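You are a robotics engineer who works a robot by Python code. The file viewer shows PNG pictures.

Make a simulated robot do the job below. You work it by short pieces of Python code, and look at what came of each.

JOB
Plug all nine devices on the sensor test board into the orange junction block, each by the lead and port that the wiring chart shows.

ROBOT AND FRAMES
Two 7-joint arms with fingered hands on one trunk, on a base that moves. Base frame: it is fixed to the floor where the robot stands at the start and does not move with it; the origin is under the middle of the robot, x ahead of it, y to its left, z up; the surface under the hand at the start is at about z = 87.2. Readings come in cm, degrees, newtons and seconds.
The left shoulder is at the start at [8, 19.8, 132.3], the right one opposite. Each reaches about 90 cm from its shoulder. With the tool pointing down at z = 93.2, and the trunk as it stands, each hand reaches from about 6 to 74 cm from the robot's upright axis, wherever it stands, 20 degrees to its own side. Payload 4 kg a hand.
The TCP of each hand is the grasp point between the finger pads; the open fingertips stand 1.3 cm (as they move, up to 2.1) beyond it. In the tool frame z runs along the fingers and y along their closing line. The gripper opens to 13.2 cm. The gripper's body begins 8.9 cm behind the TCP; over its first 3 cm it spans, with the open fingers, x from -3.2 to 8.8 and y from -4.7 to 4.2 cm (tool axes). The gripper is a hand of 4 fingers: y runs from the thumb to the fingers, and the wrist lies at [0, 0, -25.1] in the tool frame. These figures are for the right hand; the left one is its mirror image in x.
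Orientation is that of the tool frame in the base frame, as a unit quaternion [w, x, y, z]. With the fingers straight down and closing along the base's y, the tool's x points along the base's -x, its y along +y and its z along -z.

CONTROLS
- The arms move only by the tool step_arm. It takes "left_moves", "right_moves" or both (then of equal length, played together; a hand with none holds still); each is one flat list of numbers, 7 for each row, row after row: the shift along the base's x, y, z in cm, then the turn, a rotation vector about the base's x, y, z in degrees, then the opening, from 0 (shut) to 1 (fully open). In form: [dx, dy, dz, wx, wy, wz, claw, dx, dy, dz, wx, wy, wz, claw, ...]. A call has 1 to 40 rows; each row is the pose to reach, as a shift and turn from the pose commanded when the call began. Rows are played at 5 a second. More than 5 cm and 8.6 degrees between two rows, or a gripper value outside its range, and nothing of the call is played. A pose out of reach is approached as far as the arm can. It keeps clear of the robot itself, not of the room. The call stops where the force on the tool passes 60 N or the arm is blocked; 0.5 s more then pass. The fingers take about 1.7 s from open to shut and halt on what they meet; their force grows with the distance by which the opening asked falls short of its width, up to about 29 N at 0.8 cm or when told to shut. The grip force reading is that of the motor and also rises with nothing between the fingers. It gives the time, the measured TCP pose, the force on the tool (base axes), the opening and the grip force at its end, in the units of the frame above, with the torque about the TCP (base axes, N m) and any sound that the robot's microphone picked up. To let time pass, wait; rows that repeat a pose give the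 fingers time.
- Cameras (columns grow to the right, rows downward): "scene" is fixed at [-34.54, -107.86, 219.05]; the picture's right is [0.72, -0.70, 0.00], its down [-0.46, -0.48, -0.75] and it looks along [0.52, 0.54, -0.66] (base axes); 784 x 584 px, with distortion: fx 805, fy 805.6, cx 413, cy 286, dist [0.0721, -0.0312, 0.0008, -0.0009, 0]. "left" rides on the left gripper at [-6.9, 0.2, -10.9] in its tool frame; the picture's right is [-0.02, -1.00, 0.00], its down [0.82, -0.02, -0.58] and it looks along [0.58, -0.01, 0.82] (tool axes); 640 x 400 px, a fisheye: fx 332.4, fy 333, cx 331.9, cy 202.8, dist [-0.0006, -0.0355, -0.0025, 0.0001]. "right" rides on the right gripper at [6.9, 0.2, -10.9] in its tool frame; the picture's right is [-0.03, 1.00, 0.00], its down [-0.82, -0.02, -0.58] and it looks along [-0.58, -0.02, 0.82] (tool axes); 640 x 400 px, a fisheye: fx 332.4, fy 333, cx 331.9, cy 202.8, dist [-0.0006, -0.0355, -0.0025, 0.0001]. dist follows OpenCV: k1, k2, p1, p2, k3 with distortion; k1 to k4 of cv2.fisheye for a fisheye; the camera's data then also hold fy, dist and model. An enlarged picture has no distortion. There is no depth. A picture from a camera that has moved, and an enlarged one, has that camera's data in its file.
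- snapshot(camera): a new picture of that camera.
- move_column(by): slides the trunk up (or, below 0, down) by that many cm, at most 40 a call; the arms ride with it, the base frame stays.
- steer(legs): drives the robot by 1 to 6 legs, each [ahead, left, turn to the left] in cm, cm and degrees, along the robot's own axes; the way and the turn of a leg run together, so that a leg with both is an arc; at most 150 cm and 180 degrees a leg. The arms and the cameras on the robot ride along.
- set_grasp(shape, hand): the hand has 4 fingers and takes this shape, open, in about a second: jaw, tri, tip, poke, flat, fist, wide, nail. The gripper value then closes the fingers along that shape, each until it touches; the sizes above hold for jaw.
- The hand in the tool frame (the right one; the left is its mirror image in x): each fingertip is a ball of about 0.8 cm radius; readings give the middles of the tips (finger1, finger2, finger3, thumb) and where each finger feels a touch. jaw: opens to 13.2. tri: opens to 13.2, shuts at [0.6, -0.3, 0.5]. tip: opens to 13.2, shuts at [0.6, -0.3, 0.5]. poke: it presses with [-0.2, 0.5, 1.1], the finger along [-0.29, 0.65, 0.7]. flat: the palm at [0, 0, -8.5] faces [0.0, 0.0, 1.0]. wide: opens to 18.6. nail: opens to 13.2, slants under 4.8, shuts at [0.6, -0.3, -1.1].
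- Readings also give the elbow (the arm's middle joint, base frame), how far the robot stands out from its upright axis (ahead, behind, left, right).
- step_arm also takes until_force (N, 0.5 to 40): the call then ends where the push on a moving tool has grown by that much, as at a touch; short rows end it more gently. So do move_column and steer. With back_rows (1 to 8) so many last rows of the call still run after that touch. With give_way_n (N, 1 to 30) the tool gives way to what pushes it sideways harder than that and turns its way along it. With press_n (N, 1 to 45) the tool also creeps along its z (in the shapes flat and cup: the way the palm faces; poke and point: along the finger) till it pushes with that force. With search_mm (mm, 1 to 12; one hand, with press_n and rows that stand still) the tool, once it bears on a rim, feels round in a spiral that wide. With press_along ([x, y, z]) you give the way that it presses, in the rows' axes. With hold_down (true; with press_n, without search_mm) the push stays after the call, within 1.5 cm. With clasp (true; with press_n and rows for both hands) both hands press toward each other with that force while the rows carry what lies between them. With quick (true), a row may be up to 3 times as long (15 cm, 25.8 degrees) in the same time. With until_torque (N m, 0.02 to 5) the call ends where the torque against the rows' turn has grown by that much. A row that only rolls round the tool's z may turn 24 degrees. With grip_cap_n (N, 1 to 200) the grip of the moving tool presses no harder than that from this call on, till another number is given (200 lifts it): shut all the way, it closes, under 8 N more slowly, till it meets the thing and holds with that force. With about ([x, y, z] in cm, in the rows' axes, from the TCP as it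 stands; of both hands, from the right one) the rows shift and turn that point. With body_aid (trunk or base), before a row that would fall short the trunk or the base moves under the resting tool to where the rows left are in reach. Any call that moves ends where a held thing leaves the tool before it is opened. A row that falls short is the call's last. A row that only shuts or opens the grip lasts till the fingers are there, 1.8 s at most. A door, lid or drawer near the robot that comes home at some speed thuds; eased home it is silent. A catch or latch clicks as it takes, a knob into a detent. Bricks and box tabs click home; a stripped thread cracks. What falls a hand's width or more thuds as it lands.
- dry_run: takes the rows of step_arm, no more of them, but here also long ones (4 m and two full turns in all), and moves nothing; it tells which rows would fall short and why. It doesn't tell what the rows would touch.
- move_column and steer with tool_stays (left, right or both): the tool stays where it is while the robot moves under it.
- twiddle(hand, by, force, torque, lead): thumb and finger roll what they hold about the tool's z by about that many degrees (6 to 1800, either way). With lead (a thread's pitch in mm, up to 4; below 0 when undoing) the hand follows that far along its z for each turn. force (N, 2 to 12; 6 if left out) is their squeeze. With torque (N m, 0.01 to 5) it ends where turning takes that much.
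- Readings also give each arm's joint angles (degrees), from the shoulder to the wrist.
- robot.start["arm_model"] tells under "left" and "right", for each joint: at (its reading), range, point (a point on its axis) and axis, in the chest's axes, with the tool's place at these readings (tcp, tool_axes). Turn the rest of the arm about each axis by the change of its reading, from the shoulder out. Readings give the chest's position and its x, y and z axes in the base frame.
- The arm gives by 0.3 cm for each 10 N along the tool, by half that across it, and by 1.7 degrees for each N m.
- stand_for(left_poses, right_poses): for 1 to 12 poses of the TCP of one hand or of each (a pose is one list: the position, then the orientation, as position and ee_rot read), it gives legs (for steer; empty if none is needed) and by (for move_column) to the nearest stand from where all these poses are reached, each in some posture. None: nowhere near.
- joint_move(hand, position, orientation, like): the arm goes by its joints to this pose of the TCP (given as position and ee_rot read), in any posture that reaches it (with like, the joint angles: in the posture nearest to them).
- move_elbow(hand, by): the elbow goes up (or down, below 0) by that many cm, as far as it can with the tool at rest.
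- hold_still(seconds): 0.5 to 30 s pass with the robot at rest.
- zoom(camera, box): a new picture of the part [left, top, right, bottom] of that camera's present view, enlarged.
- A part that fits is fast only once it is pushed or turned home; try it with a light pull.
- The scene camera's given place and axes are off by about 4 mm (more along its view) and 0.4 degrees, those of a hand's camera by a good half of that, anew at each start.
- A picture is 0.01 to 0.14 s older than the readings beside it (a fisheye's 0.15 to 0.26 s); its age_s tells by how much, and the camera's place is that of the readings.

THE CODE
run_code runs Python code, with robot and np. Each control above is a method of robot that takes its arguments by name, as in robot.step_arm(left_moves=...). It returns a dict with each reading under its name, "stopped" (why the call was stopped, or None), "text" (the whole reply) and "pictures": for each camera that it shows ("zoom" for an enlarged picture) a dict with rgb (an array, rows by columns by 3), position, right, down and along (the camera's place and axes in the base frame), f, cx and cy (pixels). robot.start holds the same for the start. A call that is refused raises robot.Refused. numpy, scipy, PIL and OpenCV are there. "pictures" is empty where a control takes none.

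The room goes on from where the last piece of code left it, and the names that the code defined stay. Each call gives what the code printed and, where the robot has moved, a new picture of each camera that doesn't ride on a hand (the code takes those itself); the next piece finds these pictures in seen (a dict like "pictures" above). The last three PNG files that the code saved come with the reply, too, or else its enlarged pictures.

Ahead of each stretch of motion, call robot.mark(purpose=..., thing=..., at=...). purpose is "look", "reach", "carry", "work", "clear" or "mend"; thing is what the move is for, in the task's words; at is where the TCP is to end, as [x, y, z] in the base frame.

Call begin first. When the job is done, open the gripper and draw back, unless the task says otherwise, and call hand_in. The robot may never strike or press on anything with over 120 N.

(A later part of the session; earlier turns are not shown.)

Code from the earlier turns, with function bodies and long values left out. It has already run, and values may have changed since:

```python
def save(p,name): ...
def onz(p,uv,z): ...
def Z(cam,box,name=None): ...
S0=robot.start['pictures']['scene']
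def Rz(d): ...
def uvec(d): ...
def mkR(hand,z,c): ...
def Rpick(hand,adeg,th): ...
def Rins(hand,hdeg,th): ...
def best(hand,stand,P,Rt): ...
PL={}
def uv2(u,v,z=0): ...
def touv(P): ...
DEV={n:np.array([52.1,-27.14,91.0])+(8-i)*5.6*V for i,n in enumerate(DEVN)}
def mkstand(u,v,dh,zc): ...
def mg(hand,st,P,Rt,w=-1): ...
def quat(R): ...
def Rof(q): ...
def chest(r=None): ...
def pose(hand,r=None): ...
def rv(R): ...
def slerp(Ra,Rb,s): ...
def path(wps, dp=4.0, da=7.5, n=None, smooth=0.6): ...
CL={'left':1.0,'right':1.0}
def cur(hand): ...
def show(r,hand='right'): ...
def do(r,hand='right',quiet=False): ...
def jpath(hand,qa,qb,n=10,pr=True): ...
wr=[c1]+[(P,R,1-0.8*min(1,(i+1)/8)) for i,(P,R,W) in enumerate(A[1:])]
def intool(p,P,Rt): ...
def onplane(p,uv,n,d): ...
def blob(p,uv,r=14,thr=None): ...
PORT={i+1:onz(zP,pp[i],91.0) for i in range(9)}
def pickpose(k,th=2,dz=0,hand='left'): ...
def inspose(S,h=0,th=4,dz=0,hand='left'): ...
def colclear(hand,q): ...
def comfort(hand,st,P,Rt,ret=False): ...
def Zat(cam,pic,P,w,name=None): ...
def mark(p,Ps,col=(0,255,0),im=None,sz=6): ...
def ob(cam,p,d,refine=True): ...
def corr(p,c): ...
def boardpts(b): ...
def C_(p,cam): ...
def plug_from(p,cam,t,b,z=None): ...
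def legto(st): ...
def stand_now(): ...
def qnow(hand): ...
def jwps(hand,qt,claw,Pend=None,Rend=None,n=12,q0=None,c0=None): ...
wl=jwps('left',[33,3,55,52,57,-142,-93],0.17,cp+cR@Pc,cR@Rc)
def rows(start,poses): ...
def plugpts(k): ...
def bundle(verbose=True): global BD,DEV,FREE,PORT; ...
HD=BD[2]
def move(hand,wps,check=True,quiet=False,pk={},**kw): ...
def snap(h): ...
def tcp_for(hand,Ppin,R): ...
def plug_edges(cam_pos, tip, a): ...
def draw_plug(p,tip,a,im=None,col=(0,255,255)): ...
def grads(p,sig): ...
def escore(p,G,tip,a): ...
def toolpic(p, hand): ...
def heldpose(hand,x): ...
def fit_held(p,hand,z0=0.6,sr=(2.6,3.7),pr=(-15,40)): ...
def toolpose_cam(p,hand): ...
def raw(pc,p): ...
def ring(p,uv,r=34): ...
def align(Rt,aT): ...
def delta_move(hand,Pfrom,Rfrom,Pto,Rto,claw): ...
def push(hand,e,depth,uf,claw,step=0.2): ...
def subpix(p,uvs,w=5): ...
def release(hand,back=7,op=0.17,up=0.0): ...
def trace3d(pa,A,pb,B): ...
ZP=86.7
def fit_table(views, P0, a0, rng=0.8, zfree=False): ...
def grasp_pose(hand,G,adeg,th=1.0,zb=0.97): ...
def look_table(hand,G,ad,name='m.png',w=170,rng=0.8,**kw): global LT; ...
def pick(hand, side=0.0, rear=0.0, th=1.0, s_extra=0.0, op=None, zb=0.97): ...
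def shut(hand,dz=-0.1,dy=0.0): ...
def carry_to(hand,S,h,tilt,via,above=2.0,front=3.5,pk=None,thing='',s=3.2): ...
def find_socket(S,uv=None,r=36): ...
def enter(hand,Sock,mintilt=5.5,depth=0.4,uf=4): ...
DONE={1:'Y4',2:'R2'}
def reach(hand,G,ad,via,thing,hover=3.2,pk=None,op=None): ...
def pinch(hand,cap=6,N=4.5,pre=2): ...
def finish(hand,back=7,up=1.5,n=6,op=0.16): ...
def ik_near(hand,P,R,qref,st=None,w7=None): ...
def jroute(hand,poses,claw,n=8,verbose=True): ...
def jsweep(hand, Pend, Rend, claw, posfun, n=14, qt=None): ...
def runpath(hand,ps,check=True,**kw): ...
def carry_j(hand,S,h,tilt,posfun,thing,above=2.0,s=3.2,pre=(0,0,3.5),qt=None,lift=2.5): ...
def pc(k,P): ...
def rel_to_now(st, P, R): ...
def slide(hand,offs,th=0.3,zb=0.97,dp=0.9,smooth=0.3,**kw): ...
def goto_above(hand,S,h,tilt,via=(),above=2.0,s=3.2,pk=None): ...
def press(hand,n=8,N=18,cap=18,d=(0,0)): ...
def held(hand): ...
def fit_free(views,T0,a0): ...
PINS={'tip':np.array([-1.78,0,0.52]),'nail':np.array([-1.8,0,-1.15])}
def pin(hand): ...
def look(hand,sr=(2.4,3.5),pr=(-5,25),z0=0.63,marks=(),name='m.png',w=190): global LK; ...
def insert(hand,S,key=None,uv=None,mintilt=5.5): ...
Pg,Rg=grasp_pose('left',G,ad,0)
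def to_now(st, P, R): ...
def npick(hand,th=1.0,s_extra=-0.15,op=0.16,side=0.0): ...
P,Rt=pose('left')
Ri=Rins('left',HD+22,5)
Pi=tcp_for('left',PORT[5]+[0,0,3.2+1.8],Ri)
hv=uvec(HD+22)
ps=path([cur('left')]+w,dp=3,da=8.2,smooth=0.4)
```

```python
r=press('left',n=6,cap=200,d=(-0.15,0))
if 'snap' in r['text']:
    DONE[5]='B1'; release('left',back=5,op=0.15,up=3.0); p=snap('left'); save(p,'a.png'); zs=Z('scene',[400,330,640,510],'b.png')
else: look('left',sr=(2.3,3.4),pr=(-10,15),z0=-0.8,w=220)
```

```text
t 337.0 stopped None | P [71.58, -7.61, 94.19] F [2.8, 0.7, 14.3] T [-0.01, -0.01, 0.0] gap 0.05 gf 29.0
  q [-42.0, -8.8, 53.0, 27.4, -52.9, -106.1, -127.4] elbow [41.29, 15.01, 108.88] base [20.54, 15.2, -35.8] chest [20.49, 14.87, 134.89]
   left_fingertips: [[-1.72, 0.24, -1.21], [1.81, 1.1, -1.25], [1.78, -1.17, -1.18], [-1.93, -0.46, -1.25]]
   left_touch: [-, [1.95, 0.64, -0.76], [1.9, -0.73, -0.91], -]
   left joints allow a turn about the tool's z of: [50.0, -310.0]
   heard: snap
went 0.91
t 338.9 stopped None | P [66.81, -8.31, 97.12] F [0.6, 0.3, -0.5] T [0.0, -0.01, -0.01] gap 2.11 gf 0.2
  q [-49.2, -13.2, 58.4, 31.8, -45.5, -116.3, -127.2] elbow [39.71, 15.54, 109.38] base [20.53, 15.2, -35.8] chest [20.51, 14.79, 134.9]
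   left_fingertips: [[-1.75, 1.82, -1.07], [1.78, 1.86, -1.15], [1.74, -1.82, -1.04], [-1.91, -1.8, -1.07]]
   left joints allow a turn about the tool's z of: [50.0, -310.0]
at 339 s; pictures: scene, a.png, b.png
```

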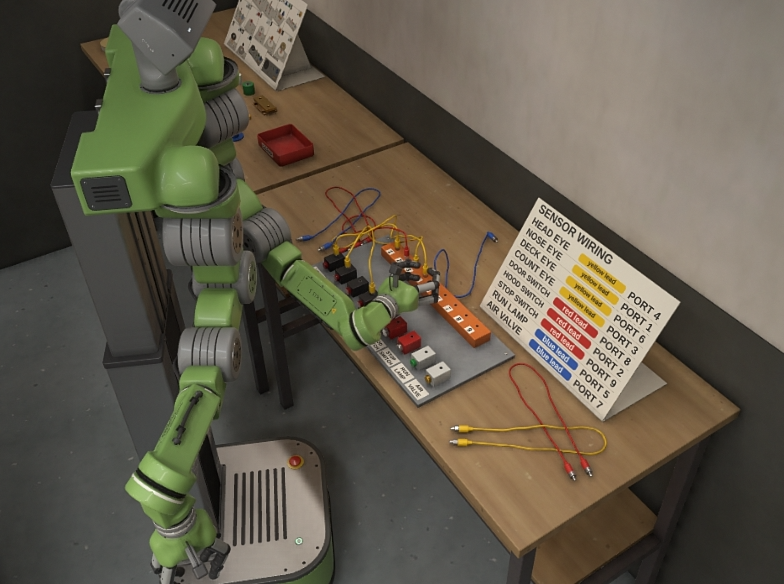

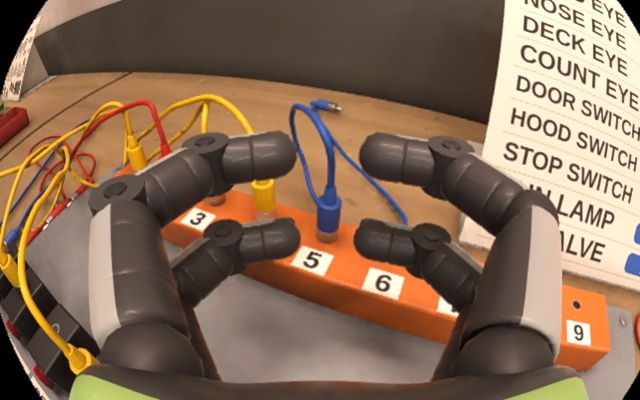

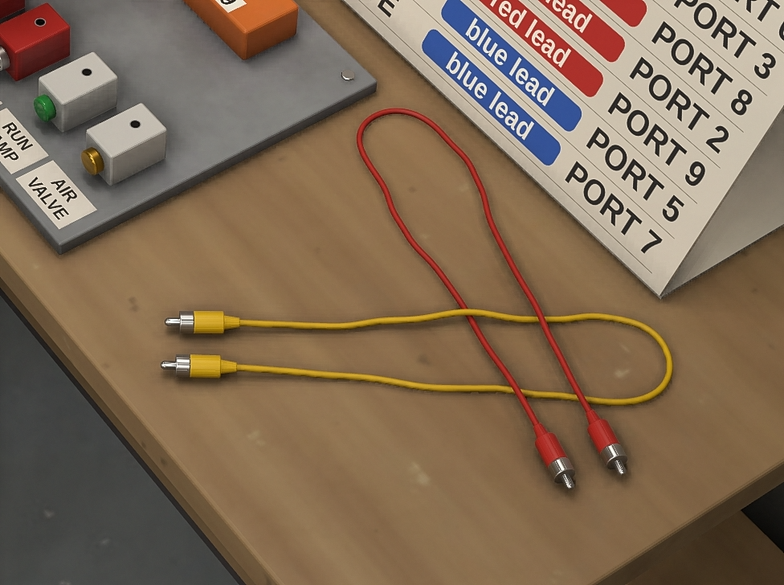

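```python
zy=Zat('scene',S0,[45,-41.5,86.7],45,'a.png'); zr=Zat('scene',S0,[55.5,-62,86.7],45,'b.png')
G=np.array([46.4,-40.5,86.7]); ad=136
def pinh(hand): return PINS['nail']*np.array([1 if hand=='right' else -1,1,1])
def gp(hand,G,ad,th=0): R=Rpick(hand,ad,th); return np.array([G[0],G[1],87.1])-R@pinh(hand),R
def ip(hand,S,h,t): R=Rins(hand,HD+h,t); return S+[0,0,2.3]-R@pinh(hand),R
for hand in ('right','left'):
  res=[]
  for u in (-44,-38,-32,-26):
    for v in (-5,5,15,25,35,45,55):
      for dh in (-45,-30,-15,0,15,30,45,60):
        for zc in (130,138):
          st=mkstand(u,v,dh,zc); c1,q1=comfort(hand,st,*gp(hand,G,ad),True)
          if c1>8:
              c2,q2=comfort(hand,st,*ip(hand,PORT[6],22,5),True)
              if c2>8: res.append((min(c1,c2),u,v,dh,zc,q1,q2))
  res.sort(reverse=True); print(hand,*res[:14],sep='\n')
```

```text
right
(23, -26, 5, 45, 130, [-16, -36, 72, 72, 52, -138, -123], [-34, 47, -3, 28, -78, -67, -143])
(21, -32, 15, 30, 130, [-14, -32, 71, 69, 53, -138, -141], [-38, 29, 20, 27, -82, -54, -151])
(19, -32, 25, 15, 138, [-16, -5, 11, 102, 53, -138, -153], [-46, 33, 6, 26, -99, -50, -133])
(19, -38, 15, 30, 130, [-8, -24, 76, 52, 48, -131, -152], [-32, 47, -1, 27, -91, -48, -146])
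(18, -26, 25, 30, 138, [-6, -34, 30, 108, 48, -131, -153], [-41, -1, 43, 26, -87, -59, -140])
(18, -26, 25, 30, 130, [-6, -48, 58, 102, 59, -146, -142], [-41, -14, 69, 20, -80, -57, -151])
(18, -26, 15, 30, 130, [-21, -42, 73, 77, 52, -138, -133], [-45, 20, 34, 22, -78, -61, -150])
(18, -38, 25, 15, 130, [-12, -13, 52, 73, 59, -146, -151], [-40, 26, 26, 25, -92, -39, -152])
(17, -26, 25, 15, 130, [-22, -46, 73, 81, 53, -138, -147], [-53, 3, 55, 19, -83, -53, -151])
(17, -26, 15, 45, 138, [-5, -42, 48, 94, 43, -124, -144], [-32, 20, 8, 44, -79, -64, -144])
(17, -26, 15, 45, 130, [-5, -46, 60, 98, 59, -146, -128], [-32, 1, 49, 30, -74, -63, -154])
(17, -26, 15, 15, 130, [-35, -28, 69, 67, 52, -138, -134], [-57, 50, -1, 19, -86, -59, -140])
(17, -32, 25, 15, 130, [-16, -34, 71, 70, 53, -138, -153], [-46, 12, 44, 20, -87, -46, -152])
(17, -38, 15, 45, 138, [11, -5, 11, 102, 53, -138, -150], [-18, 39, 2, 19, -101, -53, -128])
left
(24, -26, 45, -15, 138, [-43, -11, 69, 30, 34, -107, 148], [-20, -35, 29, 82, -75, -66, -148])
(23, -32, 55, -15, 138, [-43, 35, 13, 40, 34, -107, 149], [-28, -26, 60, 34, -73, -77, -136])
(23, -38, -5, -15, 138, [36, 8, -3, 103, 53, -138, 89], [67, 31, 8, 25, 131, -42, -28])
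(21, -26, 35, 15, 138, [-58, -5, 64, 29, 34, -107, 133], [-27, -38, 72, 29, -105, -45, -132])
(21, -26, -5, 30, 138, [-16, -19, 67, 44, 37, -112, 80], [16, 28, 14, 23, 138, -36, -36])
(21, -32, 55, -30, 138, [-30, 10, 48, 30, 34, -107, 150], [-13, -42, 73, 33, -75, -77, -132])
(21, -32, 35, 0, 138, [-41, -6, 65, 30, 34, -107, 131], [-9, -37, 72, 29, -109, -42, -131])
(21, -38, 45, 0, 138, [-44, 38, 16, 30, 31, -101, 133], [-23, -12, 52, 28, -90, -55, -140])
(20, -26, 35, 0, 138, [-46, -18, 66, 44, 37, -112, 140], [-12, -34, 33, 77, -92, -40, -152])
(20, -32, 55, 0, 130, [-55, 50, 8, 34, 37, -112, 149], [-41, -23, 68, 35, -69, -74, -151])
(20, -32, 45, -15, 138, [-36, 0, 59, 29, 34, -107, 142], [-12, -42, 73, 34, -89, -60, -134])
(20, -32, -5, 15, 138, [-1, 0, 22, 82, 48, -131, 91], [30, 29, 11, 24, 138, -36, -36])
(20, -32, -5, 0, 138, [18, 0, 7, 101, 53, -138, 92], [52, 17, 22, 29, 126, -39, -24])
(20, -38, 55, -15, 130, [-38, 40, 25, 27, 37, -112, 146], [-22, -25, 69, 36, -72, -69, -152])
at 339 s; pictures: a.png, b.png
```

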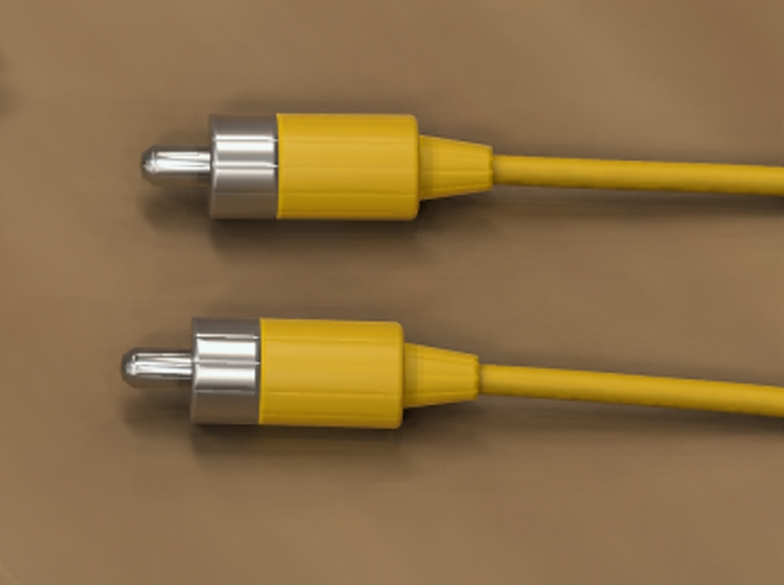

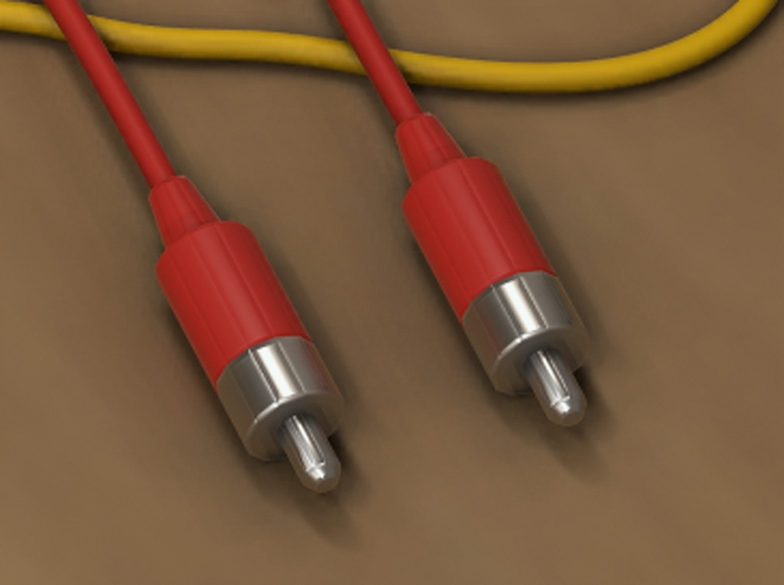

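```python
PL['Y1a'],L1=plug_from(zy,'scene',(142,163),(494,168)); PL['Y1b'],L2=plug_from(zy,'scene',(123,367),(480,379)); print(PL['Y1a'],L1,PL['Y1b'],L2,touv(PL['Y1b'][0]))
G,ad=PL['Y1b']; hand='right'; res=[]
poses=[gp(hand,G,ad),ip(hand,PORT[6],22,5),ip(hand,DEV['DECK'],0,1),gp(hand,[52,-45],125)]
for u in (-42,-37,-32,-27):
    for v in (22,28,34,40,46):
      for dh in (10,20,30,40,50):
        for zc in (128,134,140):
          st=mkstand(u,v,dh,zc); cs=[];qs=[]
          for P_,R_ in poses:
              c,q=comfort(hand,st,P_,R_,True); cs.append(c); qs.append(q)
              if c<8 or q[6]>0: break
          else: res.append((min(cs),cs,u,v,dh,zc,qs))
res.sort(reverse=True); print(*res[:10],sep='\n')
print(touv(onz(C_(S0,'scene'),(520,553),86)))
```

```text
(array([ 46.24, -40.68,  86.7 ]), np.float64(134.59631374422514)) 4.746705189863488 (array([ 43.54, -42.91,  86.7 ]), np.float64(133.2362947961501)) 4.738042129973234 [ 5.74 23.58 86.7 ]

[-0.14 -1.25 86.  ]
at 339 s; pictures: none, as the robot has not moved
```

```python
res=[]
for u in (-37,-32,-27,-22):
    for v in (22,30,38,46,54,62):
      for dh in (0,10,20,30,40):
        for zc in (130,138):
          st=mkstand(u,v,dh,zc); o=[comfort(hand,st,P_,R_,True) for P_,R_ in poses]
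          cs=[c if q and q[6]<0 else -abs(c) for c,q in o]; res.append((cs,u,v,dh,zc,[q for c,q in o]))
for key,nm in ((lambda r:-min(r[0][0],r[0][1],r[0][3]),'pick+p6'),(lambda r:-min(r[0][2],r[0][3]),'pick+deck'),(lambda r:-r[0][2],'deck')):
    res.sort(key=key); print(nm,*res[:5],sep='\n')
```

```text
pick+p6
([19, 20, -1, 18], -37, 22, 20, 130, [[-9, -32, 71, 69, 53, -138, -153], [-39, 27, 24, 25, -89, -43, -152], None, [-2, -5, 46, 71, 59, -146, -145]])
([21, 18, -1, 18], -32, 22, 20, 130, [[-13, -43, 73, 78, 53, -138, -148], [-44, 16, 39, 21, -85, -49, -152], None, [-5, -25, 68, 65, 53, -138, -148]])
([19, 18, -1, 24], -32, 22, 20, 138, [[-13, -14, 15, 107, 53, -138, -148], [-44, 41, -1, 20, -100, -54, -128], None, [-5, 6, 0, 102, 53, -138, -148]])
([21, 18, -1, 19], -27, 22, 20, 138, [[-19, -32, 34, 101, 48, -131, -147], [-49, 29, 4, 35, -88, -57, -140], None, [-9, -20, 36, 88, 48, -131, -149]])
([20, 17, -1, 21], -37, 22, 10, 130, [[-19, -22, 66, 64, 53, -138, -152], [-47, 51, -2, 19, -100, -44, -139], None, [-13, 1, 48, 59, 53, -138, -150]])
pick+deck
([5, 14, 16, 8], -37, 38, 20, 130, [[19, -29, 49, 95, 68, -156, -166], [-26, -20, 73, 22, -101, -29, -150], [-59, 45, 2, 21, -65, -94, -129], [20, -7, 38, 85, 67, -156, -159]])
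([2, 16, 11, 7], -32, 38, 20, 130, [[19, -38, 48, 106, 67, -156, -165], [-32, -30, 79, 27, -95, -36, -152], [-64, 40, 4, 28, -60, -101, -131], [20, -21, 47, 90, 67, -156, -159]])
([-6, 14, 18, 7], -37, 38, 30, 130, [[34, -34, 49, 100, 68, -156, -171], [-16, -31, 79, 27, -101, -29, -150], [-51, 35, -5, 50, -61, -97, -141], [34, -14, 43, 87, 67, -156, -163]])
([-6, 7, 6, 8], -37, 46, 0, 130, [[6, -35, 89, 46, 44, -124, 164], [-36, -13, 75, 9, -127, -22, -129], [-71, 29, 22, 21, -71, -85, -137], [5, 18, 9, 89, 67, -156, -164]])
([-5, 10, 5, 8], -32, 46, 0, 130, [[7, -45, 83, 66, 48, -131, 167], [-40, -26, 84, 13, -117, -25, -136], [-76, 22, 32, 18, -66, -91, -135], [6, -2, 34, 84, 67, -156, -164]])
deck
([-12, -18, 31, -21], -32, 62, 40, 138, [[95, 0, 7, 101, 53, -138, 124], [46, -35, 17, 94, 114, -33, -12], [-48, -34, 37, 70, -56, -106, -129], [86, 5, 17, 82, 48, -131, 136]])
([-16, -5, 28, -26], -37, 62, 40, 138, [[89, -5, 27, 82, 48, -131, 125], [44, -21, 5, 96, 107, -31, -4], [-35, -24, 17, 83, -66, -90, -139], [81, 9, 24, 67, 44, -124, 137]])
([-6, -22, 27, -15], -32, 62, 40, 130, [[95, -16, 44, 87, 68, -157, 139], [46, -45, 29, 104, 91, -32, 14], [-48, -36, 31, 93, -56, -106, -145], [86, -5, 46, 71, 59, -146, 147]])
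([0, -5, 26, -12], -32, 62, 30, 130, [[79, -19, 46, 89, 68, -157, 145], [26, -33, 13, 112, 74, -22, 27], [-53, -40, 51, 73, -59, -100, -143], [71, -7, 48, 72, 59, -146, 152]])
([-16, -2, 26, -24], -32, 62, 30, 138, [[79, -4, 10, 101, 53, -138, 130], [26, -36, 25, 87, 121, -23, -22], [-53, -21, 21, 77, -60, -100, -135], [71, 3, 19, 82, 48, -131, 141]])
at 339 s; pictures: none, as the robot has not moved
```

```python
stA=mkstand(-33,24,20,132); s=stand_now()
def relpose(rel,adrel,hand,st=None):
    s=st or stand_now(); M=Rz(s[2]); return M@np.array(rel,float)+[s[0],s[1],0],Rpick(hand,s[2]+adrel,0)
PLp,RLp=relpose([24,47,106],-20,'left'); qL=ik_near('left',PLp,RLp,qnow('left')); print(PLp,qL.round())
P,Rt=pose('left'); P1=P+[-2,0,7]
wl=[(P1,Rt,0.15)]+jsweep('left',PLp,RLp,0.15,[(P1,0.001),((62,8,110),0.35),((66,24,109),0.7)],qt=qL)
psl=path([cur('left')]+wl,dp=3.5,da=7.5,smooth=0.4)
Pg,Rg=gp('right',G,ad); l=uvec(ad+90)
PRn,RRn=to_now(stA,Pg+[0,0,18],Rg); qR=ik_near('right',PRn,RRn,np.array([-12,-35,70,72,53,-138,-150.])); print(PRn,qR.round())
wr=jwps('right',qR,0.7,PRn,RRn,n=16,c0=(pose('right')[0],pose('right')[1],1.0))[1:]
psr=path([(pose('right')[0],pose('right')[1],1.0)]+wr,dp=4.5,da=8.4,smooth=0.2); print(len(psl),len(psr))
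for p_,R_,c_ in psr[::4]: print('R',p_.round(),R_[:,2].round(2),touv(p_).round())
for p_,R_,c_ in psl[::3]: print('L',p_.round(),R_[:,2].round(2),(p_-25*R_[:,2]).round())
print(legto(stA),stA)
```

```text
Traceback (most recent call last):
  File "code154", line 4, in <module>
    PLp,RLp=relpose([24,47,106],-20,'left'); qL=ik_near('left',PLp,RLp,qnow('left')); print(PLp,qL.round())
                                                                                                ^^^^^^^^
AttributeError: 'NoneType' object has no attribute 'round'
at 339 s; pictures: none, as the robot has not moved
```

```python
for rel in ([24,47,106],[30,52,104],[35,55,104],[25,62,104],[38,45,104],[40,50,102]):
    for a_ in (-20,0,20):
        print(rel,a_,comfort('left',stand_now(),*relpose(rel,a_,'left'),True))
```

```text
[24, 47, 106] -20 (-1, None)
[24, 47, 106] 0 (-1, None)
[24, 47, 106] 20 (-1, None)
[30, 52, 104] -20 (-1, None)
[30, 52, 104] 0 (-1, None)
[30, 52, 104] 20 (-1, None)
[35, 55, 104] -20 (8, [52, -5, 85, 36, 67, -156, -95])
[35, 55, 104] 0 (8, [52, -5, 85, 36, 67, -156, -75])
[35, 55, 104] 20 (8, [52, -5, 85, 36, 67, -156, -55])
[25, 62, 104] -20 (8, [68, -1, 82, 36, 67, -156, -111])
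[25, 62, 104] 0 (8, [68, -1, 82, 36, 67, -156, -91])
[25, 62, 104] 20 (8, [68, -1, 82, 36, 67, -156, -70])
[38, 45, 104] -20 (-1, None)
[38, 45, 104] 0 (-1, None)
[38, 45, 104] 20 (-1, None)
[40, 50, 102] -20 (8, [43, -6, 79, 43, 67, -156, -86])
[40, 50, 102] 0 (8, [43, -6, 79, 43, 67, -156, -66])
[40, 50, 102] 20 (7, [43, -6, 79, 43, 67, -157, -46])
at 339 s; pictures: none, as the robot has not moved
```

```python
for qL in ([70,-15,60,60,30,-135,-125],[70,-25,60,70,20,-135,-125],[75,-20,70,70,30,-140,-125]):
    J=jpath('left',qnow('left'),np.array(qL,float),n=4,pr=False); P_,R_=J[-1][:2]; s=stand_now()
    print(qL,P_.round(),R_[:,2].round(2),'rel',(Rz(-s[2])@(P_-[s[0],s[1],0])).round(),[j[0].round().tolist() for j in J])
```

```text
[70, -15, 60, 60, 30, -135, -125] [66. 56. 90.] [-0.22  0.26 -0.94] rel [14. 59. 90.] [[66.0, -8.0, 97.0], [78.0, 10.0, 94.0], [80.0, 28.0, 91.0], [75.0, 44.0, 90.0], [66.0, 56.0, 90.0]]
[70, -25, 60, 70, 20, -135, -125] [60. 56. 91.] [-0.32  0.37 -0.87] rel [ 8. 56. 91.] [[66.0, -8.0, 97.0], [78.0, 11.0, 94.0], [78.0, 30.0, 92.0], [71.0, 46.0, 91.0], [60.0, 56.0, 91.0]]
[75, -20, 70, 70, 30, -140, -125] [ 64.  60. 100.] [-0.12  0.39 -0.91] rel [  9.  62. 100.] [[66.0, -8.0, 97.0], [79.0, 10.0, 96.0], [81.0, 30.0, 96.0], [75.0, 47.0, 97.0], [64.0, 60.0, 100.0]]
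at 339 s; pictures: none, as the robot has not moved
```

```python
qL=np.array([75,-20,72,72,30,-140,-125.]); PLp,RLp=jpath('left',qnow('left'),qL,n=2,pr=False)[-1][:2]
P,Rt=pose('left'); P1=P+[-2,0,7]
wl=[(P1,Rt,0.15)]+jsweep('left',PLp,RLp,0.15,[(P1,0.001),((70,8,109),0.25),((76,28,108),0.5),((73,46,105),0.75)],qt=qL)
psl=path([cur('left')]+wl,dp=3.5,da=7.5,smooth=0.4)
Pg,Rg=gp('right',G,ad); l=uvec(ad+90)
PRn,RRn=to_now(stA,Pg+[0,0,14],Rg); qR=ik_near('right',PRn,RRn,np.array([-12,-35,70,72,53,-138,-150.])); print(PRn,qR.round())
wr=jwps('right',qR,0.7,PRn,RRn,n=16,c0=(pose('right')[0],pose('right')[1],1.0))[1:]
psr=path([(pose('right')[0],pose('right')[1],1.0)]+wr,dp=4.5,da=8.4,smooth=0.2); print(len(psl),len(psr))
for p_,R_,c_ in psr[::3]: print('R',p_.round(),R_[:,2].round(2),touv(p_).round())
for p_,R_,c_ in psl[::3]: print('L',p_.round(),R_[:,2].round(2),(p_-25*R_[:,2]).round())
print(legto(stA),stA)
```

```text
q [ -49.2  -13.2   58.4   31.8  -45.5 -116.3 -127.2] -> [  75.  -20.   72.   72.   30. -140. -125.]
[ 41.9  -18.88  99.95] [ -10.  -49.   91.   76.   73. -163. -131.]
26 46
R [-12. -35.  97.] [ 0.03 -0.   -1.  ] [-50.  21.  97.]
R [ -7. -38.  97.] [ 0.03  0.   -1.  ] [-45.  19.  97.]
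R [ -3. -40.  97.] [ 0.03  0.01 -1.  ] [-40.  18.  97.]
R [  2. -41.  97.] [ 0.03  0.01 -1.  ] [-35.  18.  97.]
R [  7. -42.  97.] [ 0.03  0.02 -1.  ] [-31.  18.  97.]
R [ 11. -42.  97.] [ 0.02  0.02 -1.  ] [-26.  18.  97.]
R [ 16. -42.  98.] [ 0.02  0.02 -1.  ] [-22.  20.  98.]
R [ 20. -40.  98.] [ 0.02  0.03 -1.  ] [-18.  22.  98.]
R [ 24. -39.  98.] [ 0.01  0.03 -1.  ] [-14.  24.  98.]
R [ 28. -37.  98.] [ 0.01  0.02 -1.  ] [-11.  27.  98.]
R [ 32. -34.  98.] [ 0.    0.02 -1.  ] [-8. 30. 98.]
R [ 35. -32.  99.] [-0.    0.02 -1.  ] [-5. 33. 99.]
R [ 37. -29.  99.] [-0.    0.01 -1.  ] [-3. 36. 99.]
R [ 39. -25.  99.] [-0.    0.01 -1.  ] [-2. 40. 99.]
R [ 41. -22. 100.] [-0.  0. -1.] [ -1.  44. 100.]
R [ 42. -19. 100.] [ 0. -0. -1.] [ -0.  47. 100.]
L [66. -8. 99.] [ 0.98  0.19 -0.08] [ 42. -13. 101.]
L [ 66.  -4. 105.] [ 0.93  0.34 -0.14] [ 43. -13. 109.]
L [ 69.   4. 108.] [ 0.75  0.59 -0.29] [ 50. -11. 115.]
L [ 72.  14. 109.] [ 0.52  0.74 -0.43] [ 59.  -5. 119.]
L [ 74.  23. 108.] [ 0.32  0.78 -0.55] [ 67.   4. 122.]
L [ 75.  32. 107.] [ 0.13  0.74 -0.66] [ 72.  14. 124.]
L [ 74.  42. 106.] [-0.01  0.65 -0.76] [ 74.  25. 125.]
L [ 70.  51. 104.] [-0.08  0.54 -0.84] [ 72.  37. 125.]
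L [ 66.  59. 103.] [-0.08  0.44 -0.89] [ 68.  48. 126.]
[-3.059015817492571, -53.93064580612983, 45.044036169048354] (np.float64(5.558808868382416), np.float64(-35.262988748927455), np.float64(9.244036169048371), 132)
at 339 s; pictures: none, as the robot has not moved
```

```python
PRn,RRn=to_now(stA,Pg+[0,0,10.5],Rg); qR=ik_near('right',PRn,RRn,np.array([-12,-35,70,72,53,-138,-150.])); print(PRn,qR.round())
robot.mark(purpose="reach",thing="yellow lead right of the board",at=Pg.round(1).tolist())
do(robot.set_grasp(shape="nail",hand="right"),quiet=True); CL['right']=1.0
wr=jwps('right',qR,0.7,PRn,RRn,n=16)[1:]
psr=path([cur('right')]+wr,dp=4.5,da=8.4,smooth=0.2,n=34); psl=path([cur('left')]+wl,dp=3.5,da=7.5,smooth=0.4); psl=psl+[psl[-1]]*(34-len(psl))
rw=dict(left_moves=rows(cur('left'),psl),right_moves=rows(cur('right'),psr))
d=robot.dry_run(**rw); print(d['text'])
if 'fall short' not in d['text']:
    r=do(robot.step_arm(**rw,quick=True),'right'); CL['right']=0.7; CL['left']=0.15; show(r,'left')
    if not r['stopped']:
        r=do(robot.steer(legs=[legto(stA)]),'right'); p=snap('right'); save(p,'a.png')
```

```text
[ 41.9  -18.88  96.45] [ -10.  -48.   85.   77.   62. -151. -142.]
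right hand would fall short: row 25, 26, 27, 28, 29, 30, 31, 32, 33, 34 (row 25: the arm would meet the robot's body; short by 0.6 cm and 108.0 degrees; another posture of the arm reaches the last pose; with body_aid the robot looks for a place from which the rows are in reach)
left fingertips at the last pose, as now bent (base frame): [[62.4, 59.8, 104.2], [65.2, 57.8, 103.0], [67.5, 60.4, 104.0], [64.6, 62.4, 105.2]]
right fingertips at the last pose, as now bent (base frame): [[34.7, -20.4, 95.9], [34.8, -16.8, 95.9], [49.4, -17.3, 95.9], [49.4, -20.9, 95.9]]
at 340 s; pictures: scene
```

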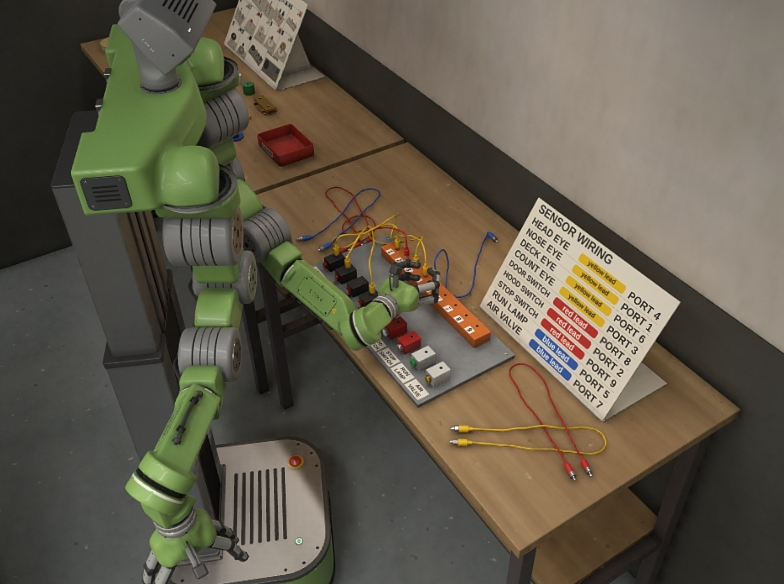

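```python
def jvia(hand,qs,claw,Pend=None,Rend=None,n=8):
    c0=cur(hand); q0=qnow(hand); out=[]
    for i,q in enumerate(qs):
        last=i==len(qs)-1
        w=jwps(hand,np.array(q,float),claw,Pend if last else None,Rend if last else None,n=n,q0=q0,c0=c0); out+=w[1:]; c0=w[-1]; q0=np.array(q,float)
    return out
for qm in ([25,-25,80,50,45,-122,-110],[30,-20,75,45,40,-115,-125],[20,-25,75,50,45,-125,-135]):
    wr=jvia('right',[qm,qR],0.7,PRn,RRn,n=12)
    psr=path([cur('right')]+wr,dp=4.5,da=8.4,smooth=0.3,n=36); psl=path([cur('left')]+wl,dp=3.5,da=7.5,smooth=0.4); psl=psl+[psl[-1]]*(36-len(psl))
    rw=dict(left_moves=rows(cur('left'),psl),right_moves=rows(cur('right'),psr))
    d=robot.dry_run(**rw); print(qm,d['text'].split('\n')[0])
    if 'fall short' not in d['text']: break
for p_,R_,c_ in psr[::3]: print('R',p_.round(),R_[:,2].round(2),touv(p_).round())
```

```text
[25, -25, 80, 50, 45, -122, -110] right hand would fall short: row 26, 27, 28, 29, 30, 31, 32, 33, 34, 35, 36 (row 26: joint 3, 7 at its end (1 is at the shoulder); short by 0.6 cm and 81.0 degrees; another posture of the arm reaches the last pose; with body_aid the robot looks for a place from which the rows are in reach)
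[30, -20, 75, 45, 40, -115, -125] right hand would fall short: row 26, 27, 28, 29, 30, 31, 32, 33, 34, 35, 36 (row 26: joint 3, 7 at its end (1 is at the shoulder); short by 0.5 cm and 69.0 degrees; another posture of the arm reaches the last pose; with body_aid the robot looks for a place from which the rows are in reach)
[20, -25, 75, 50, 45, -125, -135] right hand would fall short: row 26, 27, 28, 29, 30, 31, 32, 33, 34, 35, 36 (row 26: joint 3, 7 at its end (1 is at the shoulder); short by 0.4 cm and 75.0 degrees; another posture of the arm reaches the last pose; with body_aid the robot looks for a place from which the rows are in reach)
R [-12. -35.  96.] [ 0.03 -0.   -1.  ] [-50.  21.  96.]
R [ -7. -39.  96.] [ 0.03  0.   -1.  ] [-45.  18.  96.]
R [ -2. -42.  95.] [ 0.03  0.01 -1.  ] [-39.  16.  95.]
R [  3. -44.  94.] [ 0.03  0.01 -1.  ] [-34.  15.  94.]
R [  9. -45.  93.] [ 0.03  0.01 -1.  ] [-28.  15.  93.]
R [ 14. -45.  92.] [ 0.03  0.01 -1.  ] [-23.  16.  92.]
R [ 20. -45.  91.] [ 0.02  0.02 -1.  ] [-17.  17.  91.]
R [ 25. -44.  90.] [ 0.02  0.02 -1.  ] [-12.  19.  90.]
R [ 30. -42.  90.] [ 0.02  0.02 -1.  ] [-8. 22. 90.]
R [ 35. -39.  89.] [ 0.02  0.02 -1.  ] [-4. 26. 89.]
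R [ 39. -33.  90.] [ 0.01  0.03 -1.  ] [-0. 32. 90.]
R [ 42. -23.  94.] [-0.    0.02 -1.  ] [ 0. 43. 94.]
at 340 s; pictures: scene
```

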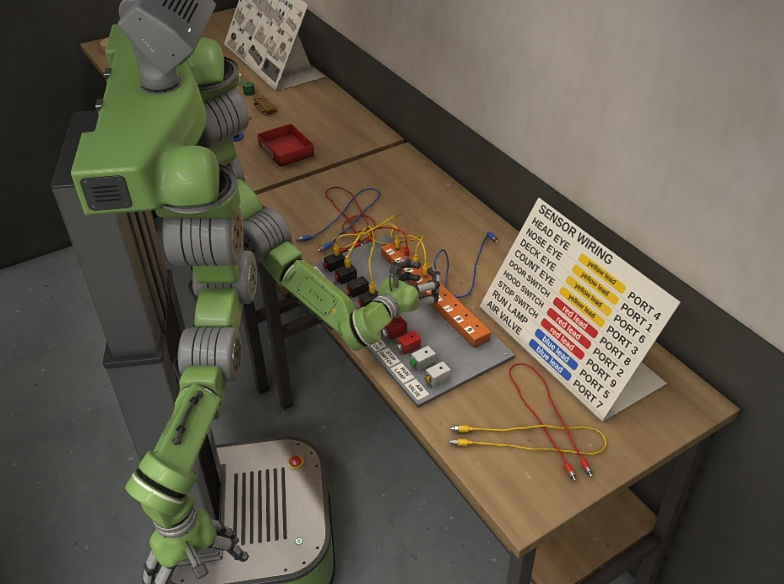

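```python
wr=jwps('right',qR,0.7,PRn,RRn,n=16)[1:]
psr=path([cur('right')]+wr,dp=4.5,da=8.4,smooth=0.2,n=36); psl=path([cur('left')]+wl,dp=3.5,da=7.5,smooth=0.4,n=23)
rw=dict(left_moves=rows(cur('left'),psl),right_moves=rows(cur('right'),psr[:23]))
d=robot.dry_run(**rw); print(d['text'].split('\n')[0]); ok=False
if 'fall short' not in d['text']:
    r=do(robot.step_arm(**rw,quick=True),'left'); CL['right']=psr[22][2]; CL['left']=0.15
    rw=dict(right_moves=rows(psr[22],psr[23:])); d=robot.dry_run(**rw); print(d['text'].split('\n')[0])
    if 'fall short' not in d['text'] and not r['stopped']:
        r=do(robot.step_arm(**rw,quick=True),'right'); CL['right']=0.7; ok=not r['stopped']
if ok:
    r=do(robot.steer(legs=[legto(stA)]),'right'); p=snap('right'); save(p,'a.png')
```

```text
every row is in reach
t 345.6 stopped None | P [64.81, 60.6, 103.1] F [0.4, -0.2, 0.7] T [0.0, -0.03, 0.01] gap 2.11 gf 0.1
  q [75.6, -27.4, 82.6, 64.4, 25.6, -132.4, -128.7] elbow [44.96, 31.71, 114.15] base [20.53, 15.2, -35.8] chest [20.64, 15.03, 135.33]
   left_fingertips: [[-1.75, 1.82, -1.07], [1.78, 1.86, -1.15], [1.74, -1.82, -1.04], [-1.91, -1.8, -1.07]]
   left joints allow a turn about the tool's z of: [60.0, -300.0]
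   right joints allow a turn about the tool's z of: [40.0, -130.0]
every row is in reach
t 348.6 stopped None | P [42.01, -18.82, 96.45] F [-0.5, 0.1, 0.8] T [0.02, 0.03, 0.02] gap 9.2 gf 0.0
  q [-9.1, -41.1, 72.9, 86.3, 75.5, -165.0, -129.4] elbow [16.2, -5.95, 110.41] base [20.53, 15.2, -35.8] chest [20.65, 15.07, 135.32]
   right_fingertips: [[1.8, 5.39, 0.54], [-1.87, 5.46, 0.57], [-1.8, -5.48, 0.47], [1.81, -5.43, 0.47]]
   right joints allow a turn about the tool's z of: [320.0, -40.0]
t 352.3 stopped None | P [45.3, -43.42, 96.39] F [-0.3, 1.0, -0.3] T [0.02, -0.02, 0.01] gap 9.2 gf 0.0
  q [-9.0, -41.0, 72.9, 86.2, 75.6, -164.9, -129.3] elbow [18.25, -52.71, 110.54] base [6.0, -34.51, 9.1] chest [6.15, -34.66, 135.24]
   right_fingertips: [[1.8, 5.39, 0.54], [-1.87, 5.46, 0.57], [-1.8, -5.48, 0.47], [1.81, -5.43, 0.47]]
at 352 s; pictures: scene, a.png
```

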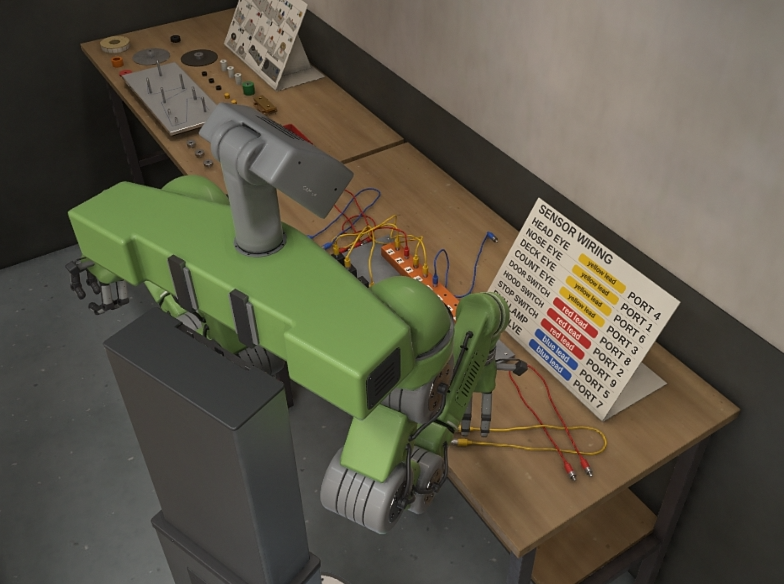

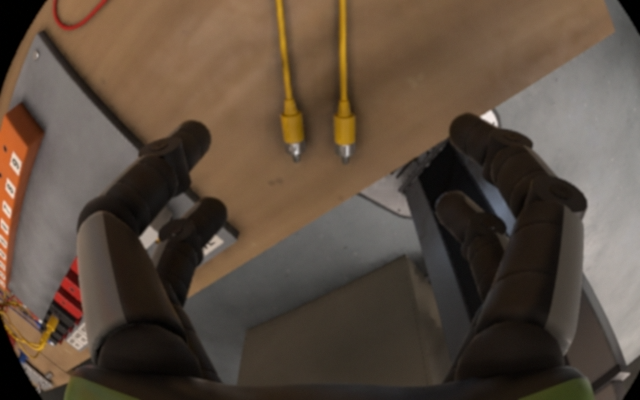

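```python
Pg,Rg=grasp_pose('right',G,ad,0,1.3)
r=move('right',[(Pg+l*3.0+[0,0,4.2],Rg,0.6)],pk=dict(dp=2.0))
look_table('right',G,ad,rng=0.6)
```

```text
t 353.6 stopped None | P [42.58, -46.23, 90.28] F [0.1, -0.2, -0.7] T [0.01, -0.01, 0.02] gap 7.97 gf 0.1
  q [-5.1, -40.8, 54.7, 98.6, 59.8, -147.5, -148.7] elbow [13.76, -53.52, 106.89] base [6.0, -34.51, 9.1] chest [6.09, -34.33, 135.4]
   right_fingertips: [[1.85, 4.84, 0.62], [-1.79, 4.81, 0.57], [-1.82, -4.64, 0.6], [1.81, -4.69, 0.5]]
   right joints allow a turn about the tool's z of: [340.0, -30.0]
plug [ 43.34 -42.96  86.77] head 133.5 pitch 1.4 score 2.76 shift [-0.2  -0.05  0.07]
at 354 s; pictures: scene, m.png
```

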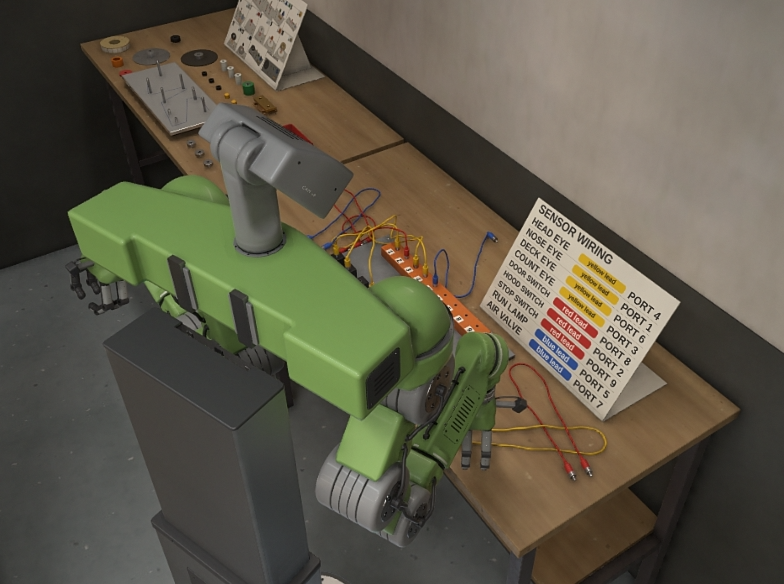

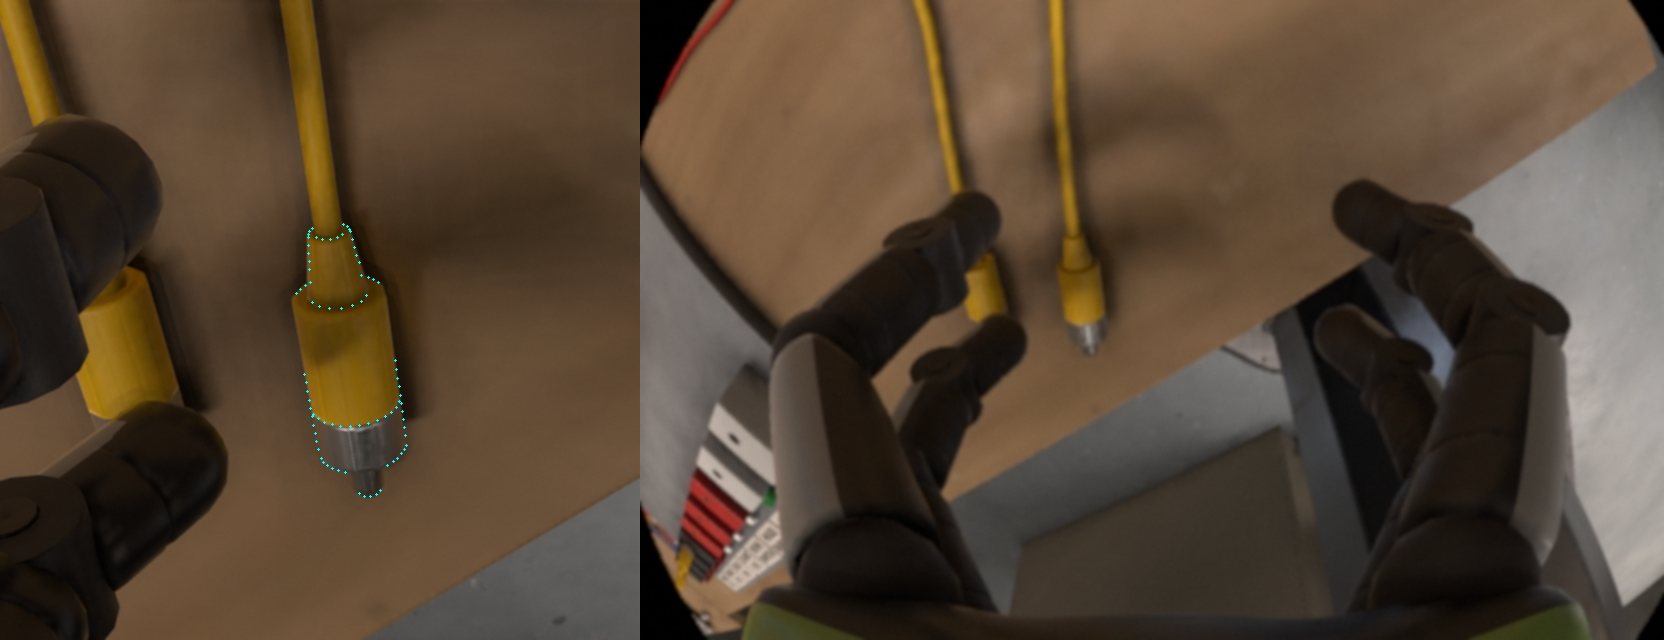

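```python
r=slide('right',[(0,3.0,2.6),(0,3.0,1.46),(0,1.5,1.46),(0,-0.1,1.46),(-0.1,0.0,2.1,0.5)],th=0,zb=1.3,dp=1.1,smooth=0.25,quiet=True)
r=do(robot.step_arm(right_moves=[0,0,0,0,0,0,0.16]),'right'); CL['right']=0.16
look_table('right',LT['G'],LT['ad'],rng=0.8,w=200)
```

```text
t 357.5 stopped None | P [44.48, -44.12, 88.18] F [-0.3, 0.2, 0.1] T [-0.03, 0.02, -0.01] gap 1.94 gf 0.0
  q [-8.0, -33.7, 49.0, 94.6, 55.4, -141.6, -151.0] elbow [16.02, -53.38, 106.45] base [6.0, -34.51, 9.1] chest [6.11, -34.32, 135.4]
   right_fingertips: [[1.76, 1.75, -1.13], [-1.8, 1.82, -1.1], [-1.8, -1.83, -1.16], [1.78, -1.78, -1.1]]
   right joints allow a turn about the tool's z of: [340.0, -40.0]
plug [ 43.46 -42.79  86.79] head 134.3 pitch 0.9 score 2.88 shift [0.12 0.17 0.02]
at 358 s; pictures: scene, m.png
```

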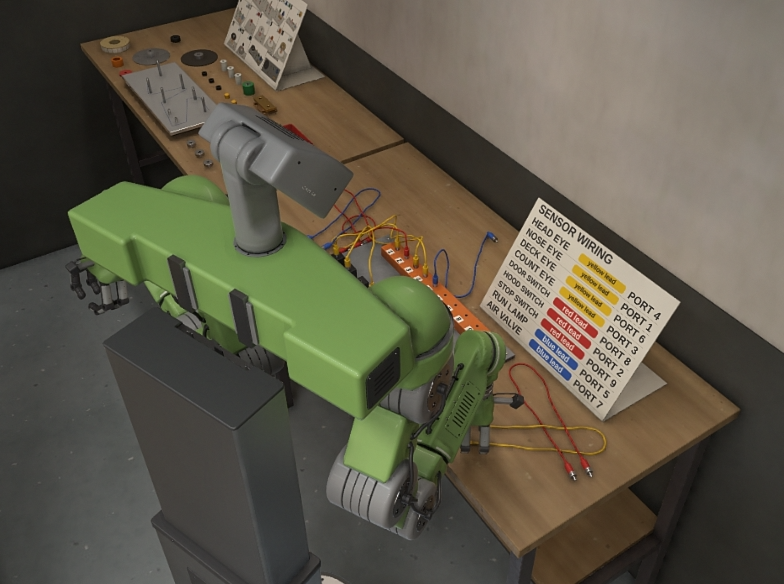

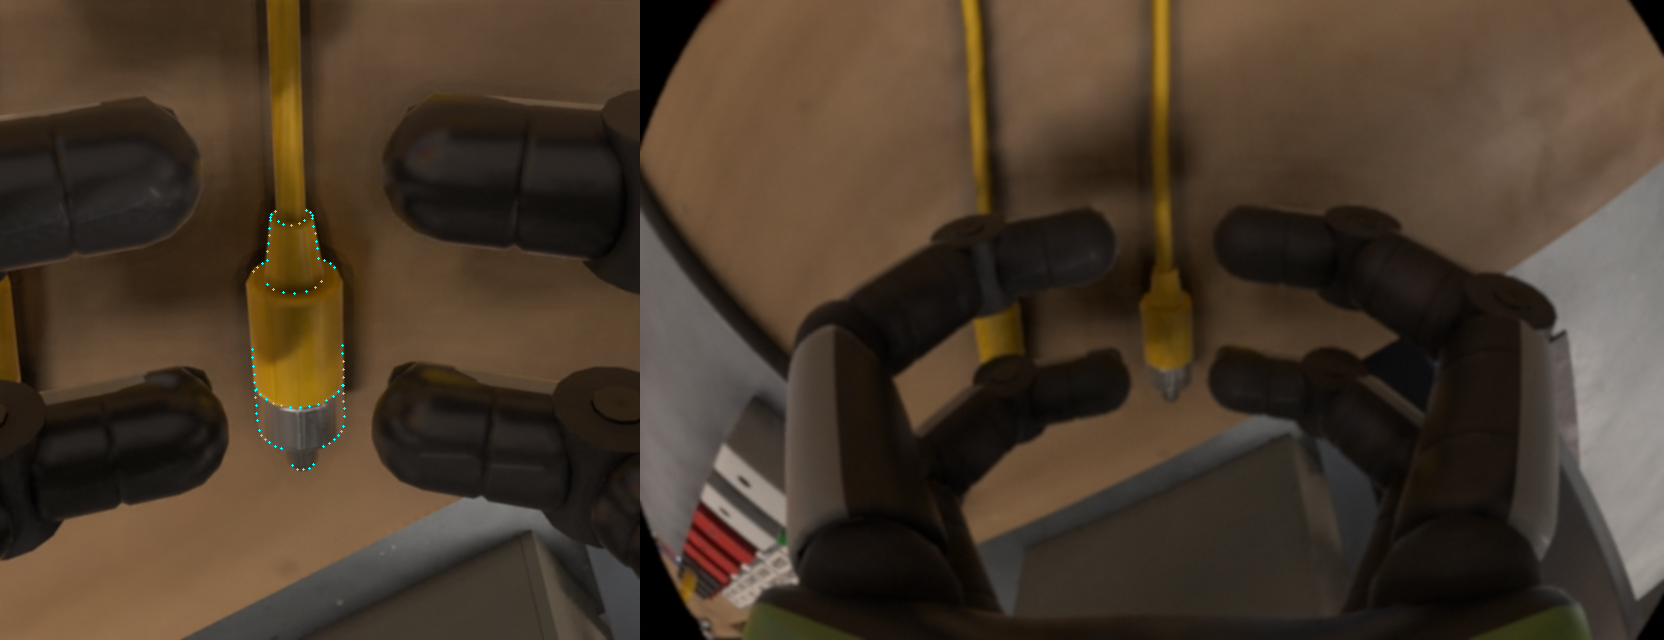

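```python
pc=C_(LT['p'],'right'); W=onz(pc,[((997-640)/1.6,335/1.6),((1166-640)/1.6,328/1.6)],ZP); print(W,(W-LT['G'])@l)
```

```text
[[ 46.75 -38.85  86.7 ]
 [ 43.21 -42.45  86.7 ]] [-5.09 -0.05]
at 358 s; pictures: none, as the robot has not moved
```

```python
npick('right',th=1.2,side=0.22*np.sign(Rg[:,1]@l),op=0.155)
```

```text
t 361.0 stopped None | P [44.31, -44.12, 85.79] F [0.5, -1.7, 1.7] T [0.0, 0.0, 0.0] gap 0.3 gf 4.6
  q [-7.8, -31.9, 44.6, 94.2, 52.4, -136.8, -155.1] elbow [15.36, -53.05, 105.33] base [6.0, -34.51, 9.1] chest [6.08, -34.32, 135.4]
   right_fingertips: [[1.75, 0.56, -1.0], [-1.79, 1.2, -1.09], [-1.81, -1.26, -1.06], [1.81, -0.78, -0.94]]
   right_touch: [[1.94, 0.6, -0.27], [-1.95, 0.56, -1.05], [-1.84, -0.74, -1.03], -]
   right joints allow a turn about the tool's z of: [340.0, -20.0]
held s,pitch,y,yaw,z [ 2.9   1.49 -0.    1.26 -1.  ] score 2.79 | tip [ 40.96 -40.92  86.83] axis [-0.71  0.7  -0.01]
at 361 s; pictures: scene, m.png
```

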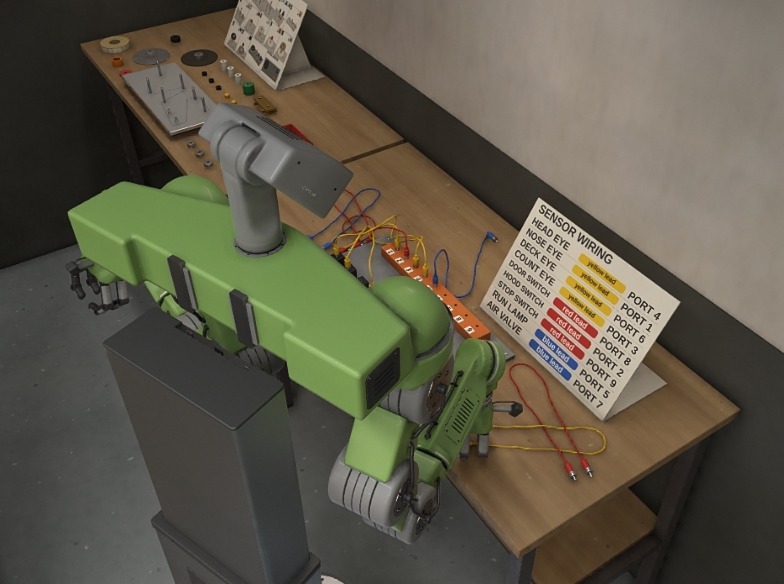

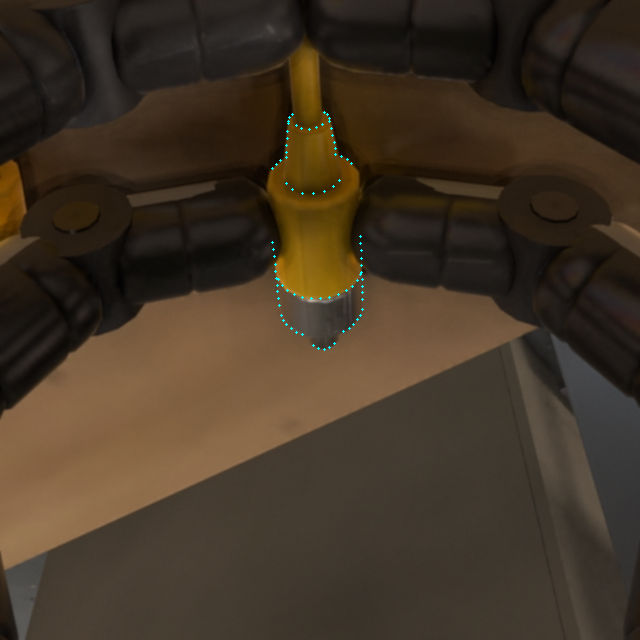

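```python
st=stand_now()
for Ph in ([56,-48,112],[58,-48,126],[62,-42,126]):
    res=[]
    for h in range(-20,121,20):
        for t in (-10,5,20,35,50):
            for roll in (0,):
                c,q=comfort('right',st,np.array(Ph,float),Rins('right',HD+h,t),True)
                if c>0: res.append((c,h,t,q))
    res.sort(reverse=True); print(Ph,*[x for x in res if x[3][6]<-60][:6],sep='\n   ')
print(comfort('right',st,*ip('right',PORT[6],22,5),True))
```

```text
[56, -48, 112]
   (14, -20, -10, [-35, -46, 57, 86, -73, -88, -158])
   (7, 0, -10, [-23, -52, 41, 107, -85, -50, -165])
   (6, -20, 5, [-36, -60, 79, 81, -55, -92, -164])
[58, -48, 126]
[62, -42, 126]
   (1, -20, 50, [-22, -3, 94, 53, 29, -157, -166])
(20, [-41, 24, 5, 47, -87, -46, -152])
at 361 s; pictures: none, as the robot has not moved
```

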